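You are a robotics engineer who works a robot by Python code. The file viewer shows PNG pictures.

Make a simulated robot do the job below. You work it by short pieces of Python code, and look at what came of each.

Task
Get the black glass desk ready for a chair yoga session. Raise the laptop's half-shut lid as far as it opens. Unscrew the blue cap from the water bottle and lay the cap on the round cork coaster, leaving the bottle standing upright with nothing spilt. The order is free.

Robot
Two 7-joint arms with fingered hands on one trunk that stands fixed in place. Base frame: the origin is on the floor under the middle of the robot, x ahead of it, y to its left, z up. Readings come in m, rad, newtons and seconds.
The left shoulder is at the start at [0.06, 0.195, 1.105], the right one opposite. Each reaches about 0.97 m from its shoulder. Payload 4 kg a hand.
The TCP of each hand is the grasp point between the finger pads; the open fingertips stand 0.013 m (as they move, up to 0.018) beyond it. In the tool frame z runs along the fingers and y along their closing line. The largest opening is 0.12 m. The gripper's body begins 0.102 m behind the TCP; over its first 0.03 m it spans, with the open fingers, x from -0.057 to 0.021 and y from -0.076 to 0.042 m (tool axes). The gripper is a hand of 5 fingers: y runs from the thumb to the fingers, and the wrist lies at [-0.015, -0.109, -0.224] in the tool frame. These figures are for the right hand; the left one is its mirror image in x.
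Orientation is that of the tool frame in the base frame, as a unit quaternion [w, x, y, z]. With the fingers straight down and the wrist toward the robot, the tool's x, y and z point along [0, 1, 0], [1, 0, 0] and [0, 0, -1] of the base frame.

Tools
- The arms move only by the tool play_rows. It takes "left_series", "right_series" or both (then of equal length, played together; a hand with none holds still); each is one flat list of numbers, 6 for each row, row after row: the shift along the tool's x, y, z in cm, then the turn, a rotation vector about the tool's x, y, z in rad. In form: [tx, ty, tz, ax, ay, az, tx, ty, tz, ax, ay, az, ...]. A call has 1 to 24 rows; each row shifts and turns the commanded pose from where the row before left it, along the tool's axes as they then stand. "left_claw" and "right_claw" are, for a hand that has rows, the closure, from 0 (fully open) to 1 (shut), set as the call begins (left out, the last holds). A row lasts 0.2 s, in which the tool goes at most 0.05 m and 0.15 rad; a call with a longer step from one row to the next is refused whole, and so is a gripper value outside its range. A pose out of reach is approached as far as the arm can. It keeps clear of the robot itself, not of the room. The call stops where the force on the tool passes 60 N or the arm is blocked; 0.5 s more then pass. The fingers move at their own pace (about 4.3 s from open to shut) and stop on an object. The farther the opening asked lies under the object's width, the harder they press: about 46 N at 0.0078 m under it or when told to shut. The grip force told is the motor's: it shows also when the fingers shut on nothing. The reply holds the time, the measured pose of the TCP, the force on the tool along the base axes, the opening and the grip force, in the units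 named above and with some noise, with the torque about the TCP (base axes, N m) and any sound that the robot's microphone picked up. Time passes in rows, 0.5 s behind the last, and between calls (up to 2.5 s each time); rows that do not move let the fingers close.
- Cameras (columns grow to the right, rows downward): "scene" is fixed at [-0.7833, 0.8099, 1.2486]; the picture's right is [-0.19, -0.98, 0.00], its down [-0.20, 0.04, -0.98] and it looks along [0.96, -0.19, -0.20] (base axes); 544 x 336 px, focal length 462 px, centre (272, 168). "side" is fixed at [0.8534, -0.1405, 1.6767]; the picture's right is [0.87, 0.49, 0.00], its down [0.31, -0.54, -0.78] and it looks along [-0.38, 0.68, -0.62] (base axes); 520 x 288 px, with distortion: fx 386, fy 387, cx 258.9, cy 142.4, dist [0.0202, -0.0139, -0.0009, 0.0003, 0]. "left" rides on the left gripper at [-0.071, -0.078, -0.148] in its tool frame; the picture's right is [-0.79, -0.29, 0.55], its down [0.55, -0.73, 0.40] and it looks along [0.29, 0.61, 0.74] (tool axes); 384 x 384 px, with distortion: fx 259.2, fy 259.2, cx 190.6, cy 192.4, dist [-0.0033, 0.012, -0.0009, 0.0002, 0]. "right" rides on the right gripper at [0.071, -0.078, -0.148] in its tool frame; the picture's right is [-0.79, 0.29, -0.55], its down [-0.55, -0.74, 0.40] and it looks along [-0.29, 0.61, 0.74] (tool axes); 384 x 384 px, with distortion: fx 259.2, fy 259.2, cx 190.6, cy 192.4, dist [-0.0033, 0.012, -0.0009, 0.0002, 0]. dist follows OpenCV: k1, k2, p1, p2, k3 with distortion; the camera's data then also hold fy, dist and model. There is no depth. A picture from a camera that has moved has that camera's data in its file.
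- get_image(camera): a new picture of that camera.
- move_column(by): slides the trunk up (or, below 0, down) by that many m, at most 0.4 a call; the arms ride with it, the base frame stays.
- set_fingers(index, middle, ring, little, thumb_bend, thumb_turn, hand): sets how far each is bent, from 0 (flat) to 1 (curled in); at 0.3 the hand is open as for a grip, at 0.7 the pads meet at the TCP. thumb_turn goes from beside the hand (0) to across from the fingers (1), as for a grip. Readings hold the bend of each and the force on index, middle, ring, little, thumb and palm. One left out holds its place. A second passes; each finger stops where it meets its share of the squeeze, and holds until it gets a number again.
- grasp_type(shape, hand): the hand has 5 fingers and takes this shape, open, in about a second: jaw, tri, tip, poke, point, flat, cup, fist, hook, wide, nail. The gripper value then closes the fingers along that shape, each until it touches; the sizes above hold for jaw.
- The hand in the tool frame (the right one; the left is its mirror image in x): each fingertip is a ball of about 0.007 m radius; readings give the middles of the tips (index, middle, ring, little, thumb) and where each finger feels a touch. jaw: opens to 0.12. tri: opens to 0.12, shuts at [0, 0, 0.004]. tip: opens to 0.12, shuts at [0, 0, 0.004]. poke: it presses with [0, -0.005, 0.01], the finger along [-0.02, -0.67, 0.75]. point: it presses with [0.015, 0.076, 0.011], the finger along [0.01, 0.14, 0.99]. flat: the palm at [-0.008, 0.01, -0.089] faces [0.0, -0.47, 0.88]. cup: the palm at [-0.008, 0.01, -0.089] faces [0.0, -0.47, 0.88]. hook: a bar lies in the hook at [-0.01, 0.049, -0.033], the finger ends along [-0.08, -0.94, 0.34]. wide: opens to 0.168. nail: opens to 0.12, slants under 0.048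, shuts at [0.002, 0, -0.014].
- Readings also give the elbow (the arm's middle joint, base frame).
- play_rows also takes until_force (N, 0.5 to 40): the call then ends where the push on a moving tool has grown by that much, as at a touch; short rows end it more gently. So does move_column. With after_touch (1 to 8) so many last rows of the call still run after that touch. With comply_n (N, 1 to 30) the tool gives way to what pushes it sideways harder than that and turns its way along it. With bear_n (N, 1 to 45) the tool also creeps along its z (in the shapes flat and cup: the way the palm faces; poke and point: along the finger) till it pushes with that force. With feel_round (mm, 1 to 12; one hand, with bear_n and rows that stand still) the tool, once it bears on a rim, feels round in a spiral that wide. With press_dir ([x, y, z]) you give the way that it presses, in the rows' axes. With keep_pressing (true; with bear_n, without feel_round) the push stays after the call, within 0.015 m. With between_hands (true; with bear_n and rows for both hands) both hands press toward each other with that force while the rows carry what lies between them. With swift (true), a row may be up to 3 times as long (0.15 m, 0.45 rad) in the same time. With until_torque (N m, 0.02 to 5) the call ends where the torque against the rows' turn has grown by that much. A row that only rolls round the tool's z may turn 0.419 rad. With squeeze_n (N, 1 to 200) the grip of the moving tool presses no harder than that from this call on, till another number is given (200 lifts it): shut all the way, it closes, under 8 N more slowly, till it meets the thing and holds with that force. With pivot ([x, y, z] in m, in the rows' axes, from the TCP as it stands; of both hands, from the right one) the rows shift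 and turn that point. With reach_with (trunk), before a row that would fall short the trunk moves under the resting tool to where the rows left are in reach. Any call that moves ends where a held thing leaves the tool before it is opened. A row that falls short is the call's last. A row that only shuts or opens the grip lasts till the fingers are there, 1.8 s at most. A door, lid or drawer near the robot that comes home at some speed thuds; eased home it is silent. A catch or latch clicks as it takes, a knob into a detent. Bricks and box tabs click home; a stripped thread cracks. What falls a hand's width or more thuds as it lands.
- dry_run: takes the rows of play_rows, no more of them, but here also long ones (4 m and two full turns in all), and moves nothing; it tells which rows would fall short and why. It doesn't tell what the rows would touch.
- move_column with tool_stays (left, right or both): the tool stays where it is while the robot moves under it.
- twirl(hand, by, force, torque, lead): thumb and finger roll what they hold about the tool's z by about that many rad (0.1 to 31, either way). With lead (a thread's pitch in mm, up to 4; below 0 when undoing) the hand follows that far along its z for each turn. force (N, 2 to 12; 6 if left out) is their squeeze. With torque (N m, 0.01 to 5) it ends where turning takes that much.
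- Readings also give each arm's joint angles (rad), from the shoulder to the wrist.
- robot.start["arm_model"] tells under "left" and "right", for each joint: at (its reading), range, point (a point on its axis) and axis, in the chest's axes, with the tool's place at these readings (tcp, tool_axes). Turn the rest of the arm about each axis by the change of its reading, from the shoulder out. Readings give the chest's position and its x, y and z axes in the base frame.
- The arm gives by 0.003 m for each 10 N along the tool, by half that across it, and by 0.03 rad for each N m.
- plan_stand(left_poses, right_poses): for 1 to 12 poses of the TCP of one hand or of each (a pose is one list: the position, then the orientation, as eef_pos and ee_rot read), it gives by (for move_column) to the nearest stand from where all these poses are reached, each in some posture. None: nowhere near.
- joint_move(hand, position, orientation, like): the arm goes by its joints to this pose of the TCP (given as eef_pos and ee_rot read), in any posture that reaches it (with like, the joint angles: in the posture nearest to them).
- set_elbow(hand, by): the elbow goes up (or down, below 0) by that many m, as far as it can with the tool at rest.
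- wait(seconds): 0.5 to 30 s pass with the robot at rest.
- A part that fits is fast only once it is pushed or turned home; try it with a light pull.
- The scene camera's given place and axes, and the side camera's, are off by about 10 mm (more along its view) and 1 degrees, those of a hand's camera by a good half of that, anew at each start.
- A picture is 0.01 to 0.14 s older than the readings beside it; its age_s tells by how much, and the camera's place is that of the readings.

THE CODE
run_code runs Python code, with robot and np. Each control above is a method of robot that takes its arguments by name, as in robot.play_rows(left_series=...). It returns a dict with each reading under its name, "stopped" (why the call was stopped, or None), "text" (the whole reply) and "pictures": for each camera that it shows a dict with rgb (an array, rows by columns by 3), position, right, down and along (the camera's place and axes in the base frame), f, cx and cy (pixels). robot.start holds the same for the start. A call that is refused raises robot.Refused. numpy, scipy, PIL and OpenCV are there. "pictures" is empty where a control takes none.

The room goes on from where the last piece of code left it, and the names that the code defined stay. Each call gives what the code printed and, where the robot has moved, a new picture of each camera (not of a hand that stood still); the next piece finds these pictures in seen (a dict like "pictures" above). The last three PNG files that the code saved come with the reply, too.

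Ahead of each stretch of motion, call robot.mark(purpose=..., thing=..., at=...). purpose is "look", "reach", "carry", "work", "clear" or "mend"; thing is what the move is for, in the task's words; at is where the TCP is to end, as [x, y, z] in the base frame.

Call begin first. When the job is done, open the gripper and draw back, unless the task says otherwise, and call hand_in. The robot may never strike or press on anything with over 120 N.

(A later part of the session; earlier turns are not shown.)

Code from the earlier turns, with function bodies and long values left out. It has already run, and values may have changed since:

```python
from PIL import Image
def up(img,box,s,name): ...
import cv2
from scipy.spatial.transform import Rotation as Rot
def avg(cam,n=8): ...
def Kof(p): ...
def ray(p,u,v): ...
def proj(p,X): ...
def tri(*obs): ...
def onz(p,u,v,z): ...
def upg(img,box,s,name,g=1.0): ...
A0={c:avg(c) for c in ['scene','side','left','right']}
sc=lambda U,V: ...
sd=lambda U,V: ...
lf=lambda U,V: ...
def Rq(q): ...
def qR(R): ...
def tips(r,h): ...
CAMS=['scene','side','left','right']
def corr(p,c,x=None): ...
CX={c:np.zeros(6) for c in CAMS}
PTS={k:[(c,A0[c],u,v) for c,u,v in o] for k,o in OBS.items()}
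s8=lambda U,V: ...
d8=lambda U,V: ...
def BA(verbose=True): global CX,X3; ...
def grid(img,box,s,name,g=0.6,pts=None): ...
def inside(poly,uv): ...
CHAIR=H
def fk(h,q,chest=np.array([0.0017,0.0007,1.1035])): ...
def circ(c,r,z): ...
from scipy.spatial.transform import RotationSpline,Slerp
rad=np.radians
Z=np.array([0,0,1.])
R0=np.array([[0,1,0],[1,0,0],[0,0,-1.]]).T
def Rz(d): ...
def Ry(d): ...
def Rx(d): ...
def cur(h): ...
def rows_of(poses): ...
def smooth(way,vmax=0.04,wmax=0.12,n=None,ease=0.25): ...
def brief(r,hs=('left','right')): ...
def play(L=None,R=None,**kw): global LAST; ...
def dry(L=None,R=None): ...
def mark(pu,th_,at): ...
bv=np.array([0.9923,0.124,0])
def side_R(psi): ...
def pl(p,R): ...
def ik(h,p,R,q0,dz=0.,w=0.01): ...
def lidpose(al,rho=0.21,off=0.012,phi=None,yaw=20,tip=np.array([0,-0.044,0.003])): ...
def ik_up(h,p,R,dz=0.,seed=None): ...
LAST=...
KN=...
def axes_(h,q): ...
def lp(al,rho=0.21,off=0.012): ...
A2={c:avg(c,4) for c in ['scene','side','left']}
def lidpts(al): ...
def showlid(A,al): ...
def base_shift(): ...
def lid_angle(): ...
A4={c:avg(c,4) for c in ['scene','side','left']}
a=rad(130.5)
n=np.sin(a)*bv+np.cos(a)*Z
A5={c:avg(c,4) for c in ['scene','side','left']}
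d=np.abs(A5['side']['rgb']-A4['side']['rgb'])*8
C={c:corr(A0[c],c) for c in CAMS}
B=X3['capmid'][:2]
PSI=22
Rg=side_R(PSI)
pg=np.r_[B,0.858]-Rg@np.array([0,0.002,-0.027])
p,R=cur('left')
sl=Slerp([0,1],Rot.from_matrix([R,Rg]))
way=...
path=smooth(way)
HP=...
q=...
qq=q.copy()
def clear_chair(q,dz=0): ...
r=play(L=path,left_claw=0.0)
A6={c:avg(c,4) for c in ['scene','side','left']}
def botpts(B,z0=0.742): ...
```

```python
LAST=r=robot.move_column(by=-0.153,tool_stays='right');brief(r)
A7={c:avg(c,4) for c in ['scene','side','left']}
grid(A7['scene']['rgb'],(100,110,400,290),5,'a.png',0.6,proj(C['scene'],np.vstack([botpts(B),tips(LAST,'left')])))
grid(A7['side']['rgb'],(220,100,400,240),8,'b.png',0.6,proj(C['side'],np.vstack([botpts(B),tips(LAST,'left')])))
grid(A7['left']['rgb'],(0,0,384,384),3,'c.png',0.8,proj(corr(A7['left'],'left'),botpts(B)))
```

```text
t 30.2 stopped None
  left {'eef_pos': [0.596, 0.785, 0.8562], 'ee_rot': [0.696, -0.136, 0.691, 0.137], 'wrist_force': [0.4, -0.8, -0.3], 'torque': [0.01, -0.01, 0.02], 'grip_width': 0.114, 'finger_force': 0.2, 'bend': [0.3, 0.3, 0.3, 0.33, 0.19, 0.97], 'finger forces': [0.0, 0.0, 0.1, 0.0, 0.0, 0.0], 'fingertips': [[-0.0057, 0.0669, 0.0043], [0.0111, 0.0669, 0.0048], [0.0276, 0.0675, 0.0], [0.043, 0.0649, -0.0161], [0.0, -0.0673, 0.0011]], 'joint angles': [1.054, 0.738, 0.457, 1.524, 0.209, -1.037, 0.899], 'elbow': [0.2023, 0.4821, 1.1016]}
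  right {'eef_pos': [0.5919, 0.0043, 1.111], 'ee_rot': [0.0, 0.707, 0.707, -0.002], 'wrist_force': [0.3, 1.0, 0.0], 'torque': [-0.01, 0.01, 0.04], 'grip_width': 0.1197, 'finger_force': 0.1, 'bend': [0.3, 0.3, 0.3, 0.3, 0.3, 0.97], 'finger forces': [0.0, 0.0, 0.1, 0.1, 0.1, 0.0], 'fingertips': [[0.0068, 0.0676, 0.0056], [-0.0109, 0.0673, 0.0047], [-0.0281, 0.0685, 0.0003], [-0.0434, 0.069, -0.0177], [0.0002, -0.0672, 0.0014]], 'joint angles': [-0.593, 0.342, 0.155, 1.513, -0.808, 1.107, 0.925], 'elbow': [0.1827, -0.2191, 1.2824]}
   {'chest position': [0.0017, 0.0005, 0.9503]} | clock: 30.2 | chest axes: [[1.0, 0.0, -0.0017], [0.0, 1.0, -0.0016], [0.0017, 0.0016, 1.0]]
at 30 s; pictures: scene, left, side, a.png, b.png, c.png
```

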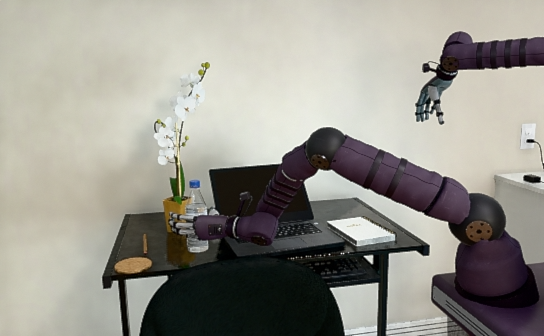

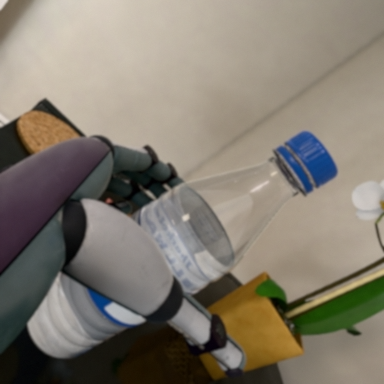

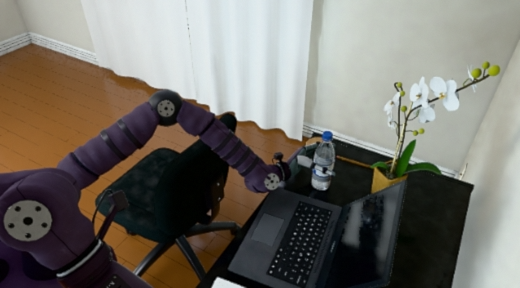

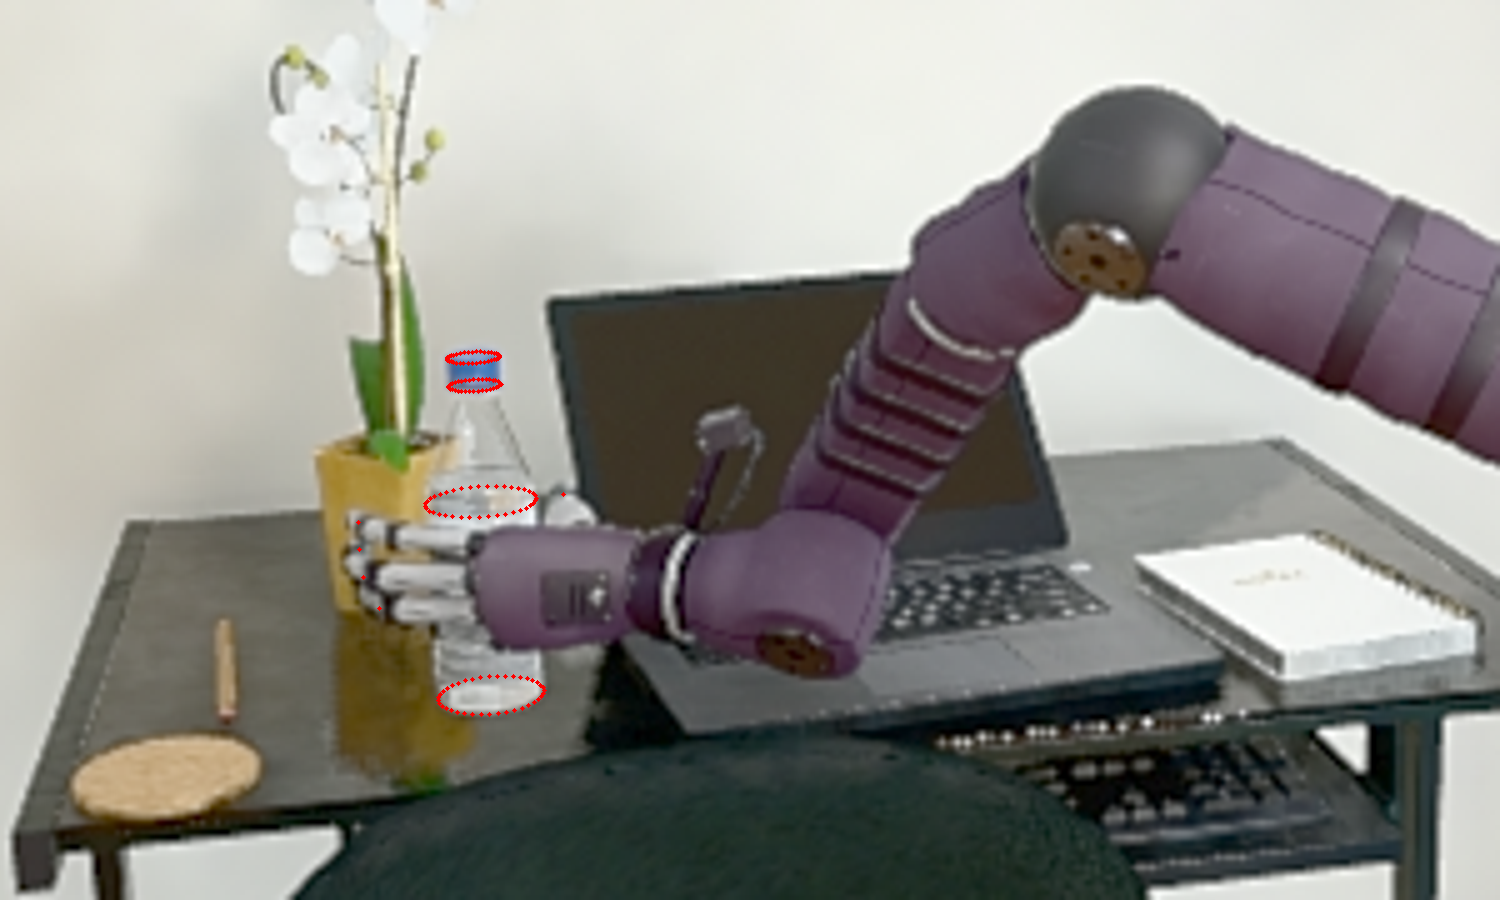

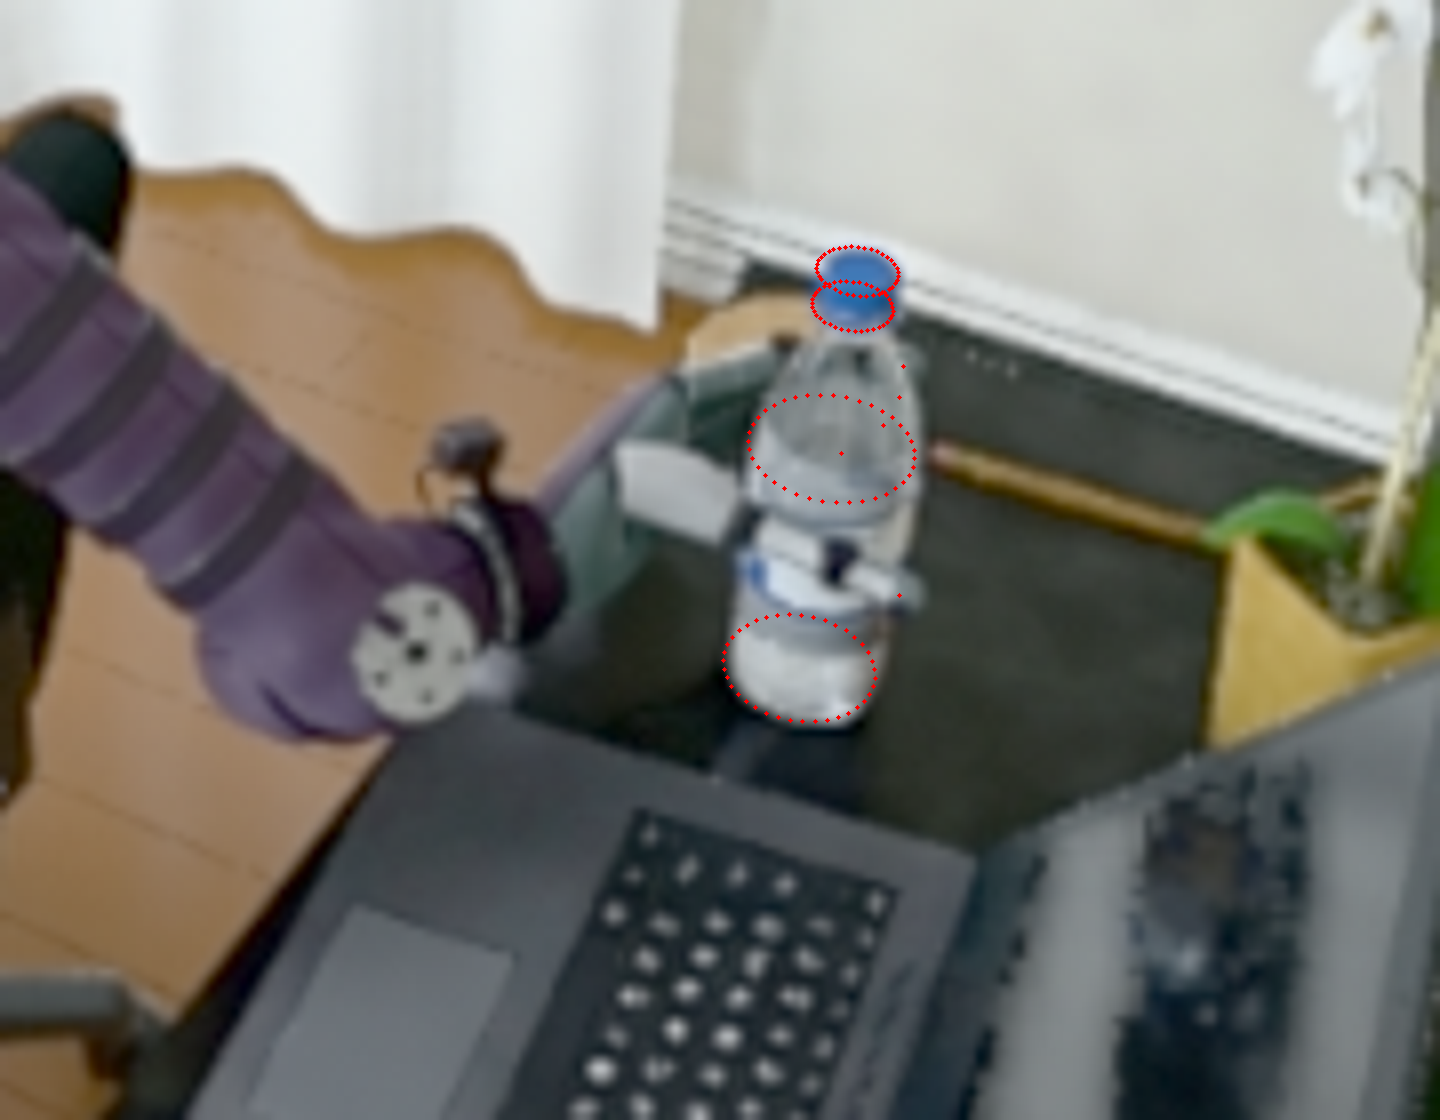

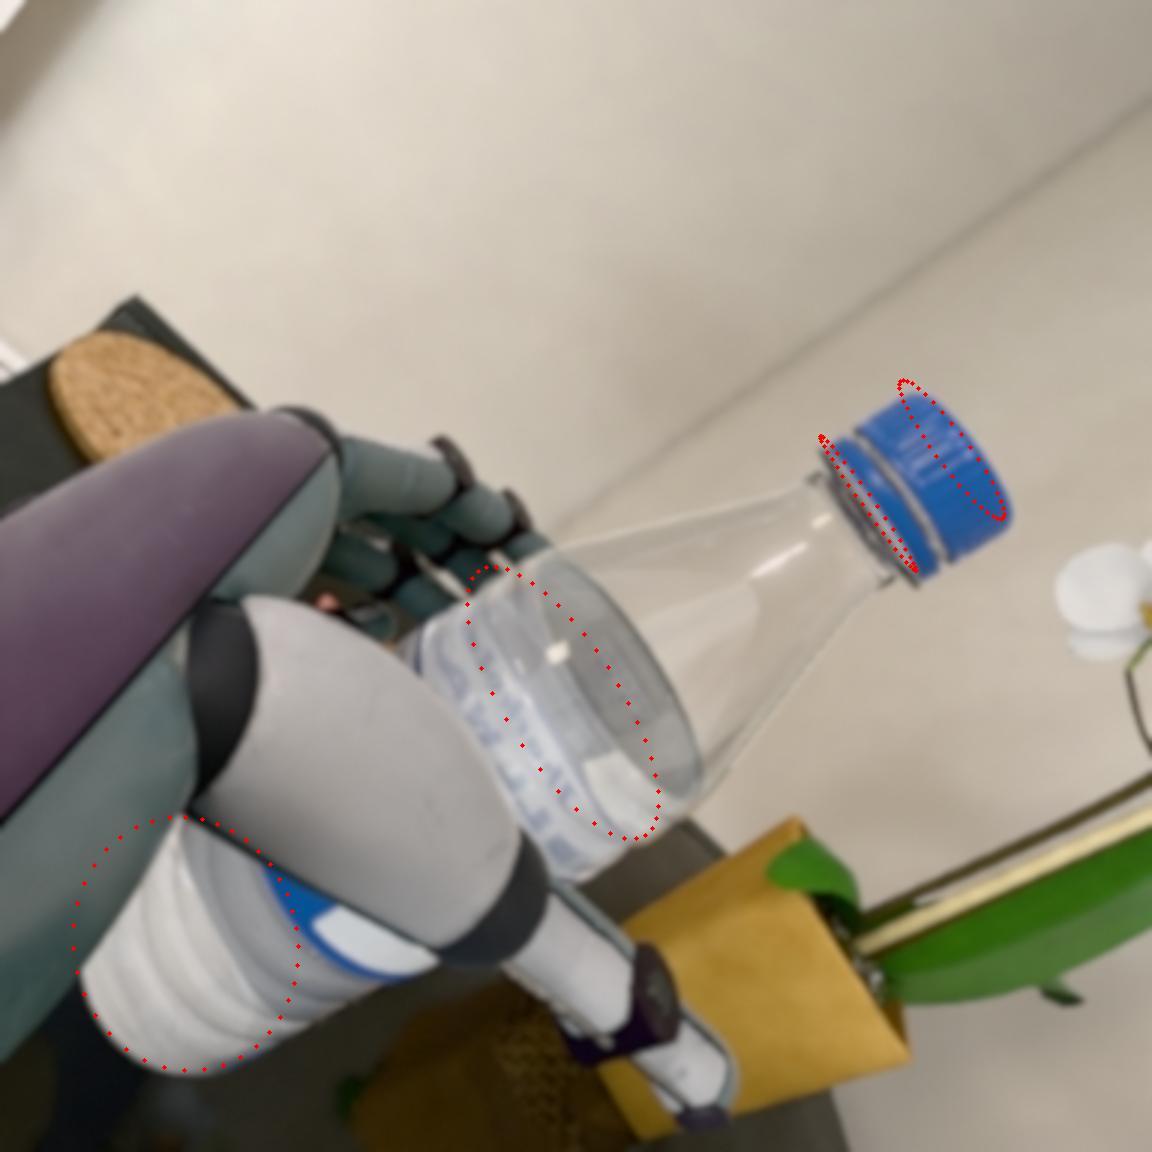

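```python
PTS['capmid'].append(('left',A7['left'],917/3,482/3))
PTS['deskFL'].append(('left',A7['left'],136/3,293/3))
PTS['eraser'].append(('left',A7['left'],327/3,603/3))
PTS['bud2'].append(('left',A6['left'],1077/3,1031/3))
PTS['bud3']=[('scene',A0['scene'],476/3,363/3),('side',A0['side'],1198/3,254/3),('left',A6['left'],1026/3,624/3)]
KN+=[(tips(LAST,'left')[4],('side',A7['side'],220+905/8,100+594/8))]
BA();C={c:corr(A0[c],c) for c in CAMS}
B=X3['capmid'][:2];p,R=cur('left');print('bottle in tool',R.T@(X3['capmid']-p))
```

```text
scene [ 0.0061  0.0052  0.0192 -0.0038 -0.0127 -0.0038]
side [-0.0029 -0.0029 -0.0068 -0.0027  0.0016 -0.0022]
left [-0.0012  0.0025 -0.0012 -0.0017 -0.0054 -0.0127]
right [-0.0038  0.0009 -0.0005  0.0004  0.0018  0.0015]
captop [0.5726 0.7731 0.9596] [0.0, 0.0]
lidTL [0.4917 0.6715 0.8993] [0.1, 0.3, 0.1]
lidTR [0.5298 0.3407 0.8999] [0.6, 0.4, 0.6]
hingeL [0.678  0.6965 0.7679] [1.2, 0.7, 0.3]
baseFR [0.4876 0.3312 0.7621] [1.1, 0.6, 0.9]
baseFL [0.4445 0.6686 0.7606] [0.0, 0.0]
nbFL [0.4717 0.3003 0.7621] [0.8, 1.0, 0.8]
nbBL [0.6852 0.3268 0.7628] [0.8, 0.5]
nbBR [0.7035 0.185  0.762 ] [0.1, 0.1]
deskBR [1.0243 0.0797 0.743 ] [0.3, 0.1, 0.1]
deskBL [1.0247 1.031  0.7429] [0.3, 0.2]
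deskFL [0.4343 1.0301 0.7449] [0.9, 0.5, 0.9, 0.4]
coaster [0.4795 0.9561 0.7521] [0.2, 0.2]
eraser [0.573  0.9305 0.7487] [0.2, 0.2, 0.1]
bud [0.9178 0.7005 1.3016] [0.6, 0.2, 0.6]
bud2 [0.8222 0.785  1.0573] [0.2, 0.3, 0.7, 0.3]
capmid [0.5715 0.7737 0.9513] [0.3, 0.3, 0.5, 0.1]
bud3 [0.727  0.8716 1.1255] [0.6, 0.4, 0.3]
[0.1, 0.4, 0.2, 0.3, 0.3, 0.4, 0.4, 0.3, 0.3, 0.4, 0.4, 0.1, 0.1, 0.6, 0.6, 0.6, 0.7, 0.3, 0.2, 0.3]
bottle in tool [-0.0953 -0.0012 -0.0262]
at 30 s; pictures: none, as the robot has not moved
```

```python
PG,RG=cur('left')
LAST=r=robot.play_rows(left_series=[0.]*6*13,left_claw=1.0,squeeze_n=22);brief(r,['left'])
A8={c:avg(c,4) for c in ['scene','side','left']}
grid(A8['scene']['rgb'],(140,160,300,280),8,'a.png',0.6,proj(C['scene'],np.vstack([botpts(B),tips(LAST,'left')])))
grid(A8['side']['rgb'],(260,110,380,210),8,'b.png',0.6,proj(C['side'],np.vstack([botpts(B),tips(LAST,'left')])))
grid(A8['left']['rgb'],(0,0,384,384),3,'c.png',0.8,proj(corr(A8['left'],'left'),botpts(B)))
```

```text
t 38.8 stopped None
  left {'eef_pos': [0.5963, 0.7856, 0.8565], 'ee_rot': [0.698, -0.137, 0.69, 0.138], 'wrist_force': [-0.4, 1.3, 0.6], 'mean force': [0.43, 0.21, 0.57], 'torque': [0.13, -0.06, -0.03], 'grip_width': 0.0161, 'finger_force': 22.1, 'bend': [0.69, 0.71, 0.66, 0.57, 0.57, 1.0], 'finger forces': [22.6, 7.8, 2.7, 1.3, 28.3, 0.0], 'fingertips': [[-0.0099, 0.0058, 0.0043], [0.0125, 0.0016, 0.0052], [0.0272, 0.0141, -0.0005], [0.0414, 0.0302, -0.0153], [0.0003, -0.032, 0.0049]], 'touch': [[-0.0126, 0.0196, -0.0197], [0.0121, 0.0071, -0.0011], [0.0268, 0.0118, -0.0051], [0.0431, 0.0251, -0.0176], [0.0005, -0.0352, -0.0357]], 'joint angles': [1.054, 0.742, 0.459, 1.522, 0.208, -1.038, 0.901], 'elbow': [0.2049, 0.4819, 1.0971]}
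   {"left joints allow a turn about the tool's z of": [6.283, -1.047], 'chest position': [0.0016, 0.0006, 0.9503]} | clock: 38.8 | chest axes: [[1.0, 0.0002, -0.0017], [-0.0002, 1.0, -0.0017], [0.0017, 0.0017, 1.0]]
at 39 s; pictures: scene, left, side, a.png, b.png, c.png
```

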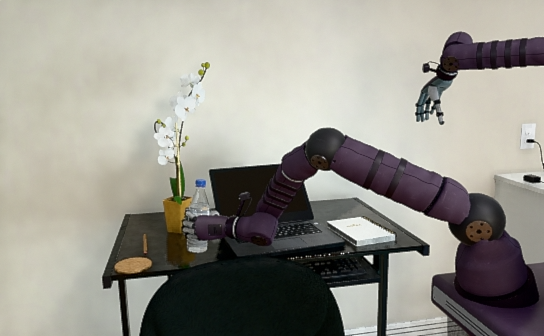

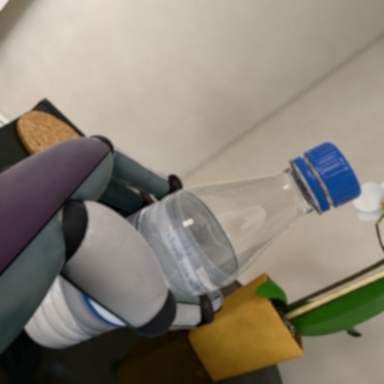

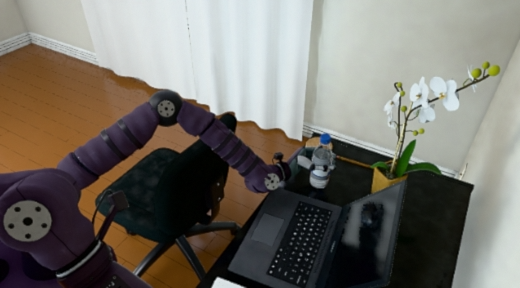

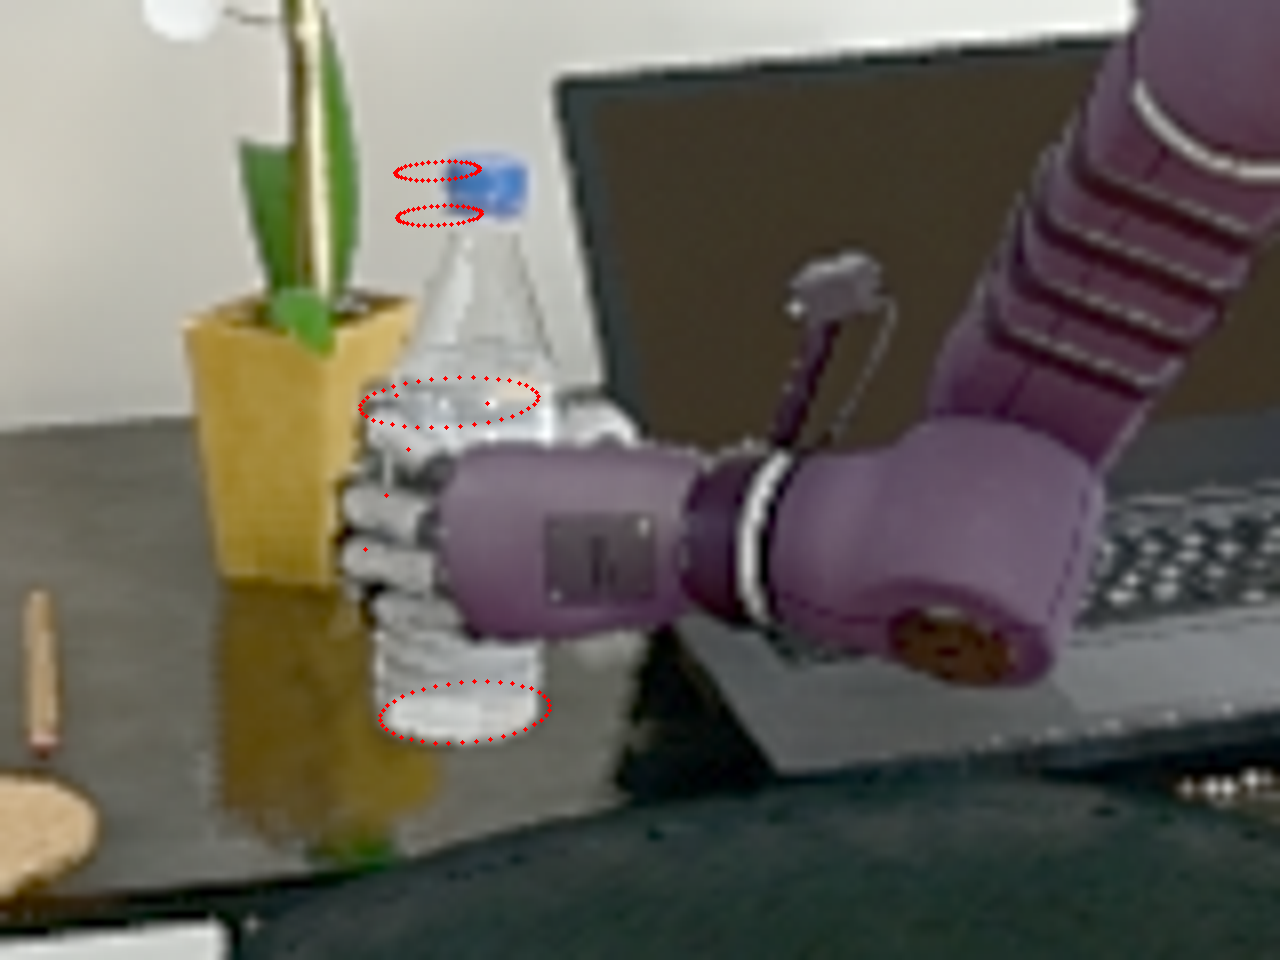

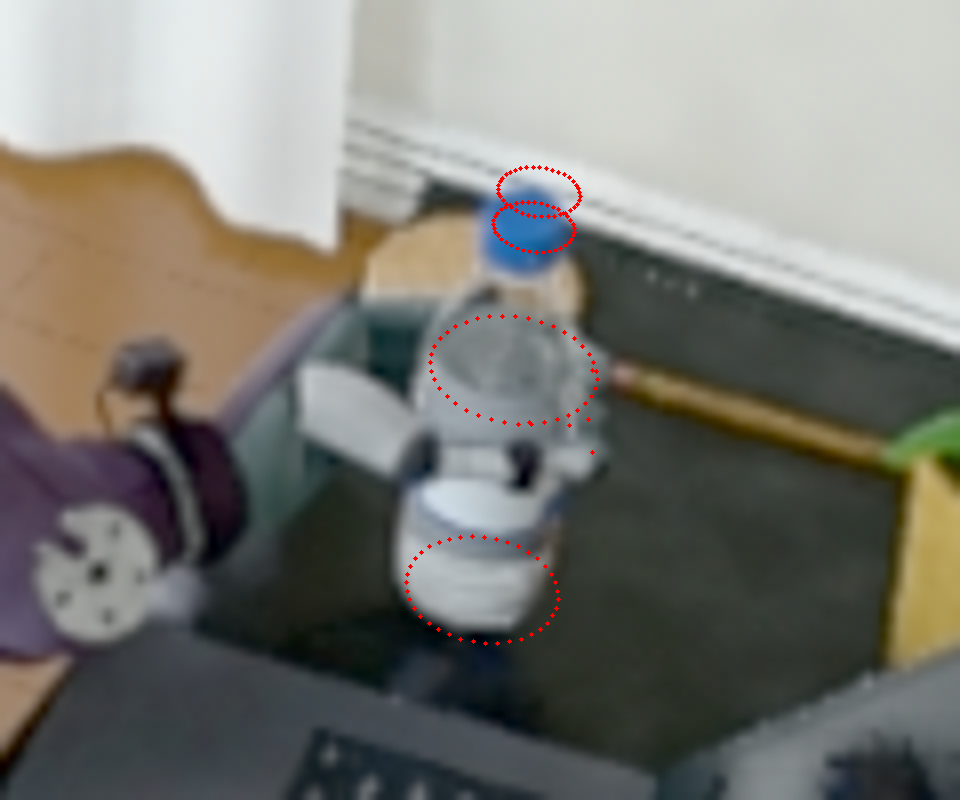

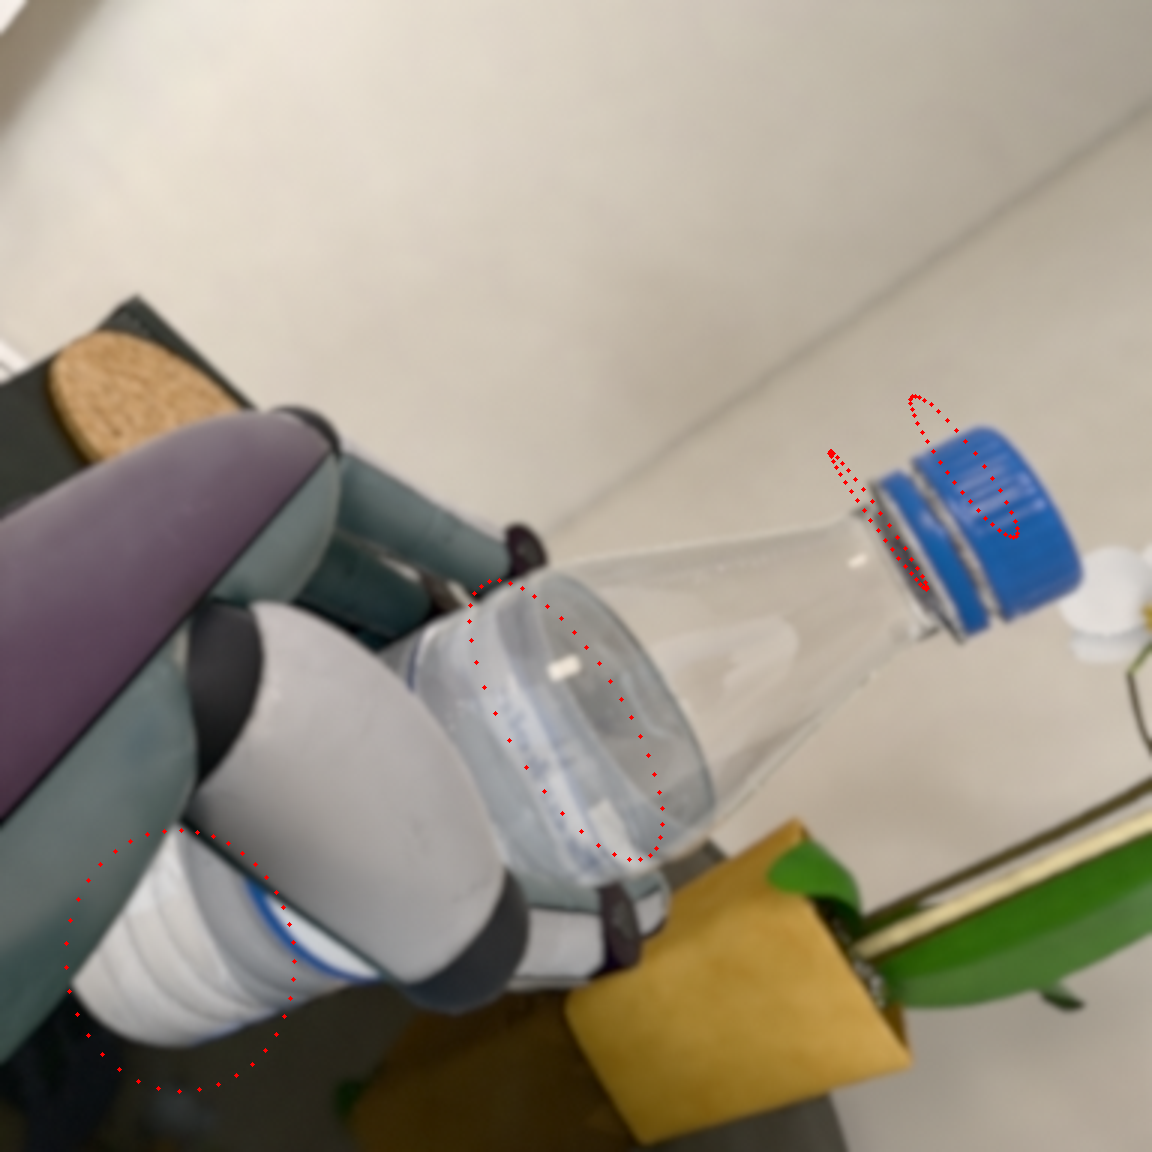

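```python
def blue(p,uv,rad_):
    a=p['rgb'];m=np.clip((a[...,2]-a[...,0]-25)/30,0,1)
    yy,xx=np.mgrid[:a.shape[0],:a.shape[1]];m=m*(np.hypot(xx+.5-uv[0],yy+.5-uv[1])<rad_)
    return np.array([(m*(xx+.5)).sum(),(m*(yy+.5)).sum()])/m.sum(),m.sum()
def capfit(A,X,cams=('scene','side','left')):
    obs=[]
    for c in cams:
        p=corr(A[c],c);uv=proj(p,X)[0];rr=p['f']*0.04/np.linalg.norm(X-p['position'])
        uv,ar=blue(p,uv,rr);uv,ar=blue(p,uv,rr*.8);obs.append((p,*uv))
    return tri(*obs)
c7=capfit(A7,X3['capmid']);c8=capfit(A8,X3['capmid']+[0,-.015,0]);print(c7,c8)
def pair(Aa,Ab,c,box,s,name,g=0.7):
    ims=[]
    for A in (Aa,Ab):
        a=255*(np.clip(A[c]['rgb'],0,255)/255)**g;im=Image.fromarray(a.astype(np.uint8)).crop(box);ims.append(np.array(im.resize((im.width*s,im.height*s),Image.BICUBIC)))
    Image.fromarray(np.hstack(ims)).save(name)
PROF=[(0.218,.0148),(0.2065,.015),(0.199,.0165),(0.140,.031),(0.108,.0338),(0.062,.0338),(0.012,.0315),(0.001,.027)]
def botmodel(cm,ax,n=40):
    ax=ax/np.linalg.norm(ax);e1=np.cross(ax,[1,0,0]);e1/=np.linalg.norm(e1);e2=np.cross(ax,e1);t=np.linspace(0,2*np.pi,n,endpoint=False)
    return np.vstack([cm+(h-0.2093)*ax+r_*(np.outer(np.cos(t),e1)+np.outer(np.sin(t),e2)) for h,r_ in PROF])
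def tile(A,c,box,s,pts,g=0.7):
    a=255*(np.clip(A[c]['rgb'],0,255)/255)**g;im=Image.fromarray(a.astype(np.uint8)).crop(box);im=np.array(im.resize((im.width*s,im.height*s),Image.BICUBIC))
    if pts is not None:
        for u,v in proj(corr(A[c],c),pts):
            if abs(u)<5000 and abs(v)<5000: cv2.circle(im,(int(round((u-box[0])*s)),int(round((v-box[1])*s))),1,(255,0,0),-1)
    return im
ax8=c8[0]-np.array([B[0]-0.005,B[1]+0.003,0.745]);ax8/=np.linalg.norm(ax8);print(ax8)
for c,box,s,nm in [('scene',(170,172,225,260),11,'a.png'),('side',(298,125,348,197),13,'b.png'),('left',(0,110,384,384),2,'c.png')]:
    Image.fromarray(np.hstack([tile(A7,c,box,s,botmodel(c7[0],Z)),tile(A8,c,box,s,botmodel(c8[0],ax8))])).save(nm)
```

```text
(array([0.5718, 0.7727, 0.9522]), [0.001, 0.0004, 0.001]) (array([0.5719, 0.7556, 0.9535]), [0.0015, 0.001, 0.0012])
[ 0.0254 -0.1006  0.9946]
at 39 s; pictures: a.png, b.png, c.png
```

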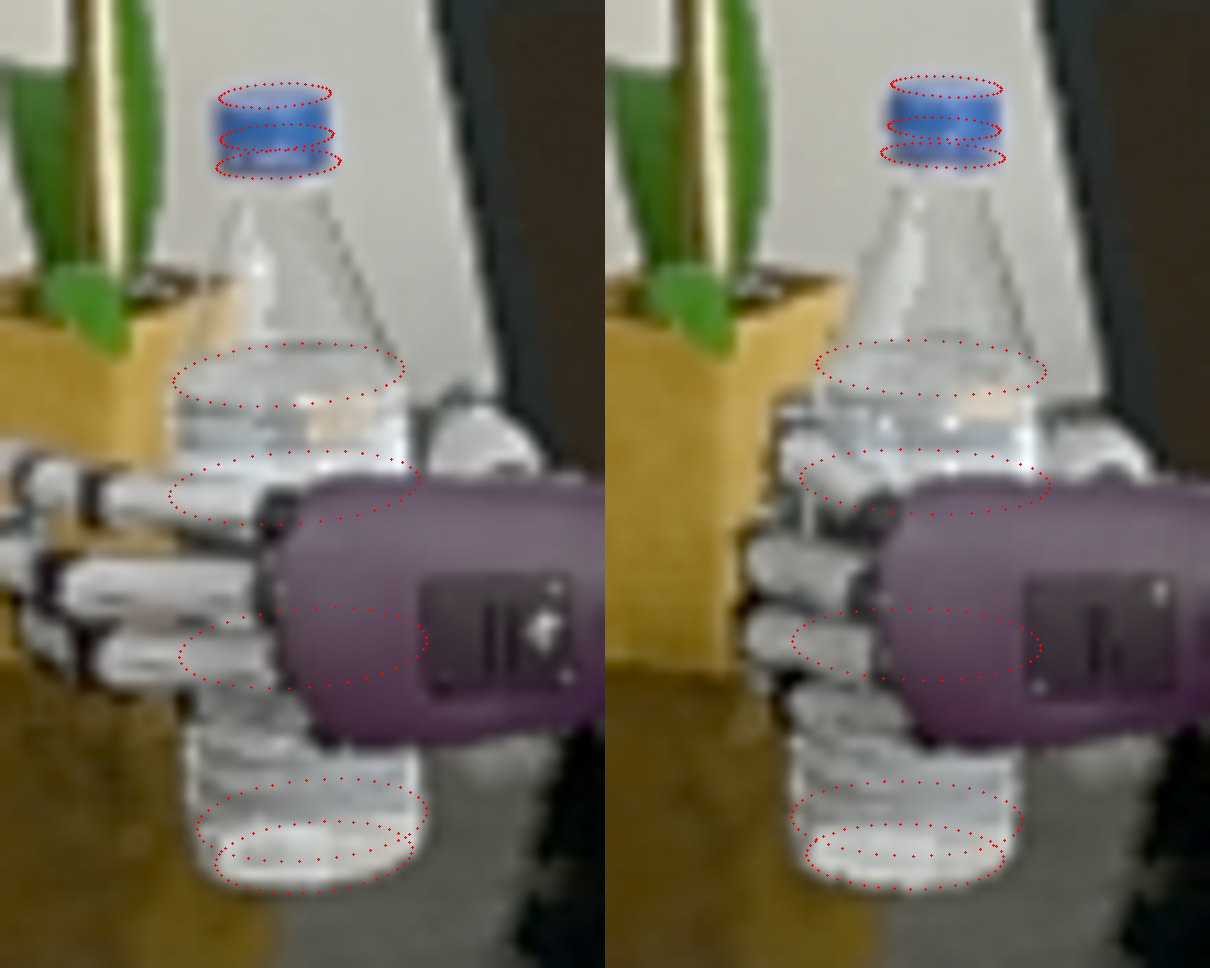

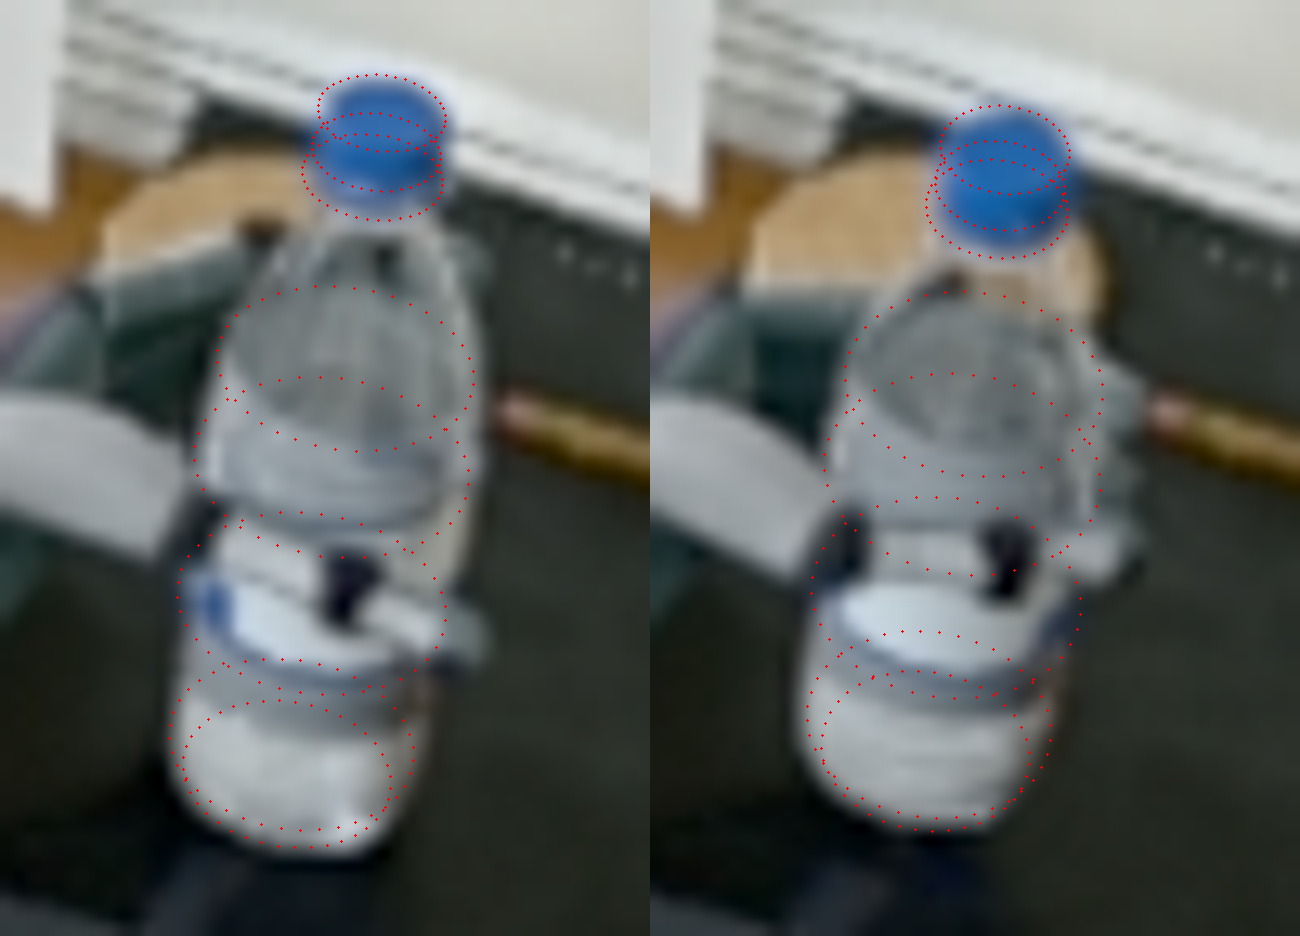

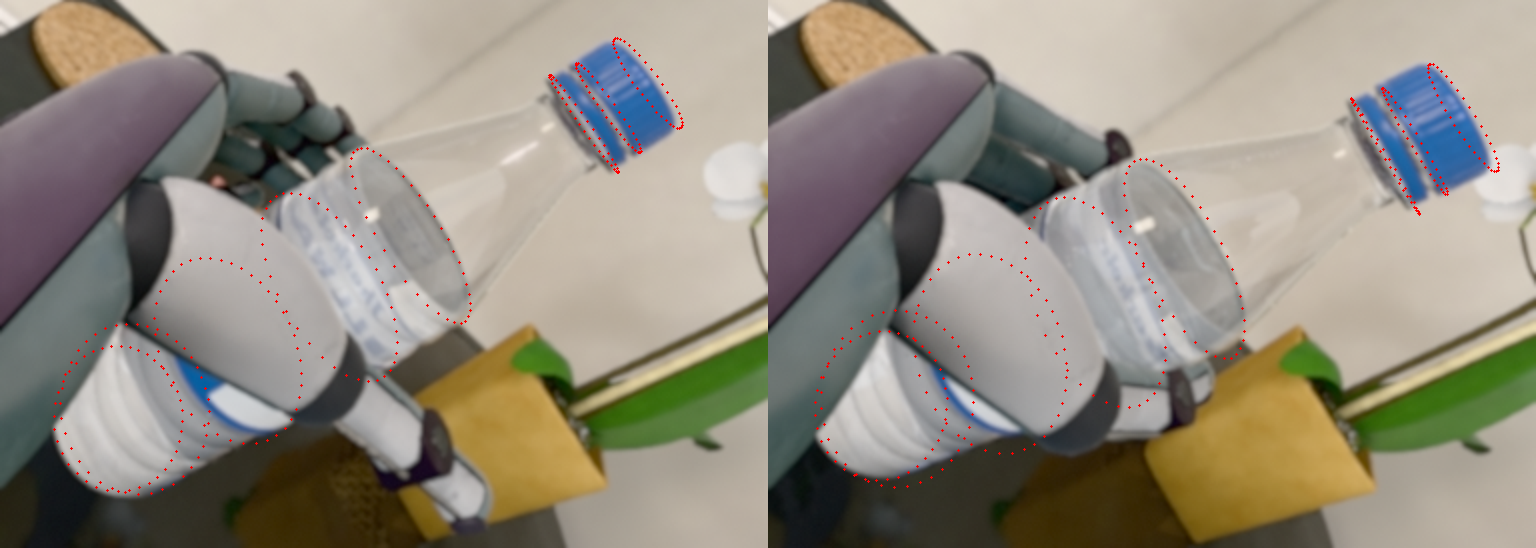

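```python
def unit(v): v=np.array(v,float);return v/np.linalg.norm(v)
def align(a,b):
    a,b=unit(a),unit(b);c=np.cross(a,b);s=np.linalg.norm(c)
    return np.eye(3) if s<1e-9 else Rot.from_rotvec(c/s*np.arctan2(s,a@b)).as_matrix()
DZ=-0.153
p,R=cur('left');ax8=unit([0.034,-0.11,0.993])
CT=R.T@(c8[0]-p);AT=R.T@ax8;print(CT,AT)
CM0=c7[0].copy();RUP=align(ax8,Z)@R
def bpose(cm,yaw): Rr=Rz(yaw)@RUP;return np.array(cm)-Rr@CT,Rr
CW=np.array([0.53,0.16,1.005]);YW=-88
way=[(p,R),bpose(CM0+[-0.004,-0.015,0.045],-1),bpose([0.56,0.68,1.02],-10),bpose([0.57,0.42,1.02],-45),bpose(CW,YW)]
path=smooth(way,vmax=0.04,wmax=0.11,n=24,ease=0.22)
q=np.array(LAST['left_joint angles'])
for p_,R_ in path[::2]:
    q,e,pt=ik('left',p_,R_,q,DZ);print(p_,q.round(2),round(e,4),pt[3].round(2),pt[5].round(2),clear_chair(q,DZ))
qLW=q
print(np.linalg.norm(np.array(rows_of(path)).reshape(-1,2,3),axis=2).max(0),dry(L=path))
q=np.array(LAST['right_joint angles'])
for g_ in [0,-30,-60,-75,-60,-30,0,30,60,90,120,135,150,165]:
    q,e,pt=ik('right',CW+[0,0,.007],Rz(g_)@R0,q,DZ);print(g_,q.round(2),round(e,4),pt[3].round(2),pt[5].round(2))
```

```text
[-0.0974 -0.0185 -0.0329] [-0.9933 -0.1155  0.0008]
[0.5963 0.7856 0.8565] [ 1.05  0.75  0.46  1.51  0.21 -1.03  0.9 ] 0.0 [0.21 0.48 1.1 ] [0.43 0.6  0.84] [0.06  0.774 0.057]
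[0.5963 0.7847 0.87  ] [ 1.06  0.71  0.47  1.52  0.25 -0.99  0.9 ] 0.0 [0.2  0.48 1.11] [0.43 0.6  0.86] [0.07  0.793 0.069]
[0.5951 0.7664 0.9058] [ 1.07  0.59  0.5   1.6   0.33 -0.89  0.92] 0.0 [0.18 0.47 1.14] [0.42 0.59 0.9 ] [0.095 0.84  0.094]
[0.5907 0.6993 0.921 ] [ 1.09  0.48  0.54  1.82  0.24 -0.93  1.01] 0.0 [0.17 0.45 1.18] [0.4  0.54 0.92] [0.09  0.854 0.09 ]
[0.5927 0.6245 0.9211] [ 1.1   0.41  0.58  2.01  0.12 -0.98  1.09] 0.0 [0.16 0.43 1.19] [0.38 0.5  0.92] [0.091 0.854 0.09 ]
[0.5972 0.5498 0.9211] [ 1.1   0.37  0.62  2.16  0.01 -1.01  1.15] 0.0 [0.15 0.42 1.21] [0.37 0.46 0.92] [0.101 0.855 0.101]
[0.6017 0.4751 0.9211] [ 1.08  0.34  0.66  2.27 -0.09 -1.02  1.19] 0.0 [0.15 0.41 1.21] [0.36 0.42 0.92] [0.114 0.856 0.116]
[0.603  0.4003 0.9211] [ 1.06  0.33  0.7   2.36 -0.18 -1.02  1.21] 0.0 [0.15 0.41 1.22] [0.35 0.39 0.92] [0.132 0.857 0.131]
[0.5967 0.3258 0.9192] [ 1.03  0.33  0.74  2.44 -0.29 -1.02  1.23] 0.0 [0.15 0.41 1.22] [0.35 0.36 0.92] [0.146 0.856 0.147]
[0.583  0.2524 0.9152] [ 1.01  0.35  0.77  2.51 -0.42 -1.01  1.25] 0.0 [0.16 0.41 1.22] [0.35 0.34 0.91] [0.16  0.852 0.161]
[0.5658 0.1856 0.9104] [ 1.    0.39  0.81  2.55 -0.54 -0.97  1.25] 0.0 [0.17 0.41 1.21] [0.35 0.31 0.91] [0.171 0.847 0.174]
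[0.5541 0.146  0.9072] [ 1.28  0.59  1.18  2.55 -0.53 -0.78  1.04] 0.0001 [0.15 0.47 1.15] [0.36 0.3  0.9 ] [0.182 0.84  0.184]
[0.5501 0.1329 0.9061] [ 1.29  0.63  1.21  2.55 -0.53 -0.74  1.01] 0.0 [0.15 0.48 1.14] [0.36 0.29 0.9 ] [0.185 0.839 0.187]
[3.7418 0.1013] every row is in reach
left fingertips at the last pose, as now bent (base frame): [[0.557, 0.129, 0.915], [0.551, 0.127, 0.894], [0.559, 0.136, 0.877], [0.565, 0.156, 0.861], [0.521, 0.114, 0.909]]
0 [-0.82  0.53  0.15  1.67 -0.96  1.03  1.38] 0.0 [ 0.2  -0.15  1.27] [0.42 0.15 1.24]
-30 [-0.94  0.68  0.06  1.47 -0.89  1.38  1.77] 0.0 [ 0.21 -0.09  1.26] [0.43 0.2  1.24]
-60 [-0.97  0.88  0.01  1.14 -0.76  1.74  2.08] 0.0 [ 0.23 -0.03  1.22] [0.46 0.25 1.24]
-75 [-0.97  1.   -0.01  0.93 -0.69  1.93  2.23] 0.0 [ 0.24 -0.01  1.19] [0.49 0.26 1.24]
-60 [-0.97  0.88  0.02  1.14 -0.77  1.75  2.08] 0.0 [ 0.23 -0.03  1.22] [0.46 0.25 1.24]
-30 [-0.92  0.68  0.09  1.47 -0.91  1.39  1.77] 0.0 [ 0.21 -0.09  1.26] [0.43 0.2  1.24]
0 [-0.8   0.53  0.17  1.67 -0.97  1.04  1.38] 0.0 [ 0.2  -0.15  1.27] [0.42 0.15 1.24]
30 [-0.6   0.46  0.33  1.72 -0.84  0.78  0.8 ] 0.0 [ 0.21 -0.19  1.27] [0.44 0.09 1.24]
60 [-0.28  0.54  0.67  1.61 -0.57  0.79  0.07] 0.0 [ 0.25 -0.22  1.25] [0.49 0.06 1.24]
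90 [-0.12  0.73  0.95  1.38 -0.44  1.07 -0.54] 0.0 [ 0.31 -0.22  1.2 ] [0.54 0.05 1.24]
120 [-0.17  0.96  1.1   1.06 -0.44  1.49 -1.  ] 0.0 [ 0.35 -0.18  1.16] [0.6  0.07 1.24]
135 [-0.26  1.07  1.15  0.86 -0.48  1.73 -1.21] 0.0 [ 0.36 -0.14  1.14] [0.62 0.09 1.24]
150 [-0.43  1.15  1.05  0.55 -0.45  1.99 -1.48] 0.0004 [ 0.35 -0.08  1.13] [0.63 0.12 1.24]
165 [-0.46  1.07  0.82  0.65 -0.28  1.99 -1.75] 0.023 [ 0.34 -0.09  1.15] [0.62 0.13 1.23]
at 39 s; pictures: scene, side
```

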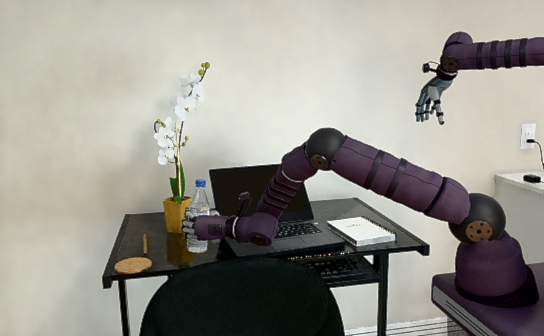

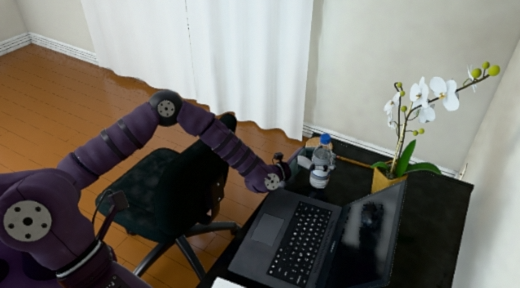

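```python
CW=np.array([0.54,0.16,1.0]);YW=-92
way=[(p,R),bpose(CM0+[-0.004,-0.015,0.045],-1),bpose([0.565,0.68,1.02],-11),bpose([0.575,0.42,1.02],-48),bpose(CW,YW)]
path=smooth(way,vmax=0.04,wmax=0.11,n=24,ease=0.24)
mark('carry','water bottle',path[-1][0])
r=play(L=path);brief(r,['left'])
A9={c:avg(c,4) for c in CAMS}
p,R=cur('left');cm=p+R@CT;ax=R@AT;print(cm,ax)
for c in CAMS: print(c,proj(corr(A9[c],c),cm))
Image.fromarray(np.hstack([tile(A9,'left',(0,0,384,384),2,botmodel(cm,ax)),tile(A9,'right',(0,0,384,384),2,botmodel(cm,ax))])).save('a.png')
Image.fromarray(tile(A9,'scene',(320,120,460,260),7,botmodel(cm,ax))).save('b.png')
```

```text
t 44.2 stopped None
  left {'eef_pos': [0.5549, 0.1291, 0.9001], 'ee_rot': [0.555, 0.37, 0.602, -0.439], 'wrist_force': [-0.3, -0.4, -4.7], 'torque': [-0.09, -0.09, -0.01], 'grip_width': 0.0179, 'finger_force': 22.3, 'bend': [0.7, 0.72, 0.7, 0.61, 0.57, 1.0], 'finger forces': [24.3, 6.8, 1.4, 0.2, 27.9, 0.0], 'fingertips': [[-0.0048, 0.006, 0.0048], [0.0099, 0.0002, 0.0035], [0.0264, 0.0085, -0.0011], [0.042, 0.0242, -0.0149], [-0.001, -0.0328, 0.004]], 'touch': [[-0.0069, 0.0204, -0.0203], [0.0101, 0.0039, -0.0028], [0.0266, 0.006, -0.0052], None, [-0.0007, -0.0361, -0.0337]], 'joint angles': [0.962, 0.471, 0.798, 2.517, -0.775, -0.885, 1.316], 'elbow': [0.1864, 0.4247, 1.1889]}
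   {"left joints allow a turn about the tool's z of": [5.76, -0.698], 'chest position': [0.0015, -0.001, 0.95]} | clock: 44.2 | chest axes: [[1.0, 0.0, -0.0018], [0.0, 1.0, -0.0009], [0.0018, 0.0009, 1.0]]
[0.5371 0.1578 0.9989] [0.002  0.0014 1.    ]
scene [[392.9862 159.0297]]
side [[193.8304 279.9349]]
left [[326.0018 175.5499]]
right [[-102.7959  245.0951]]
at 44 s; pictures: scene, left, side, a.png, b.png
```

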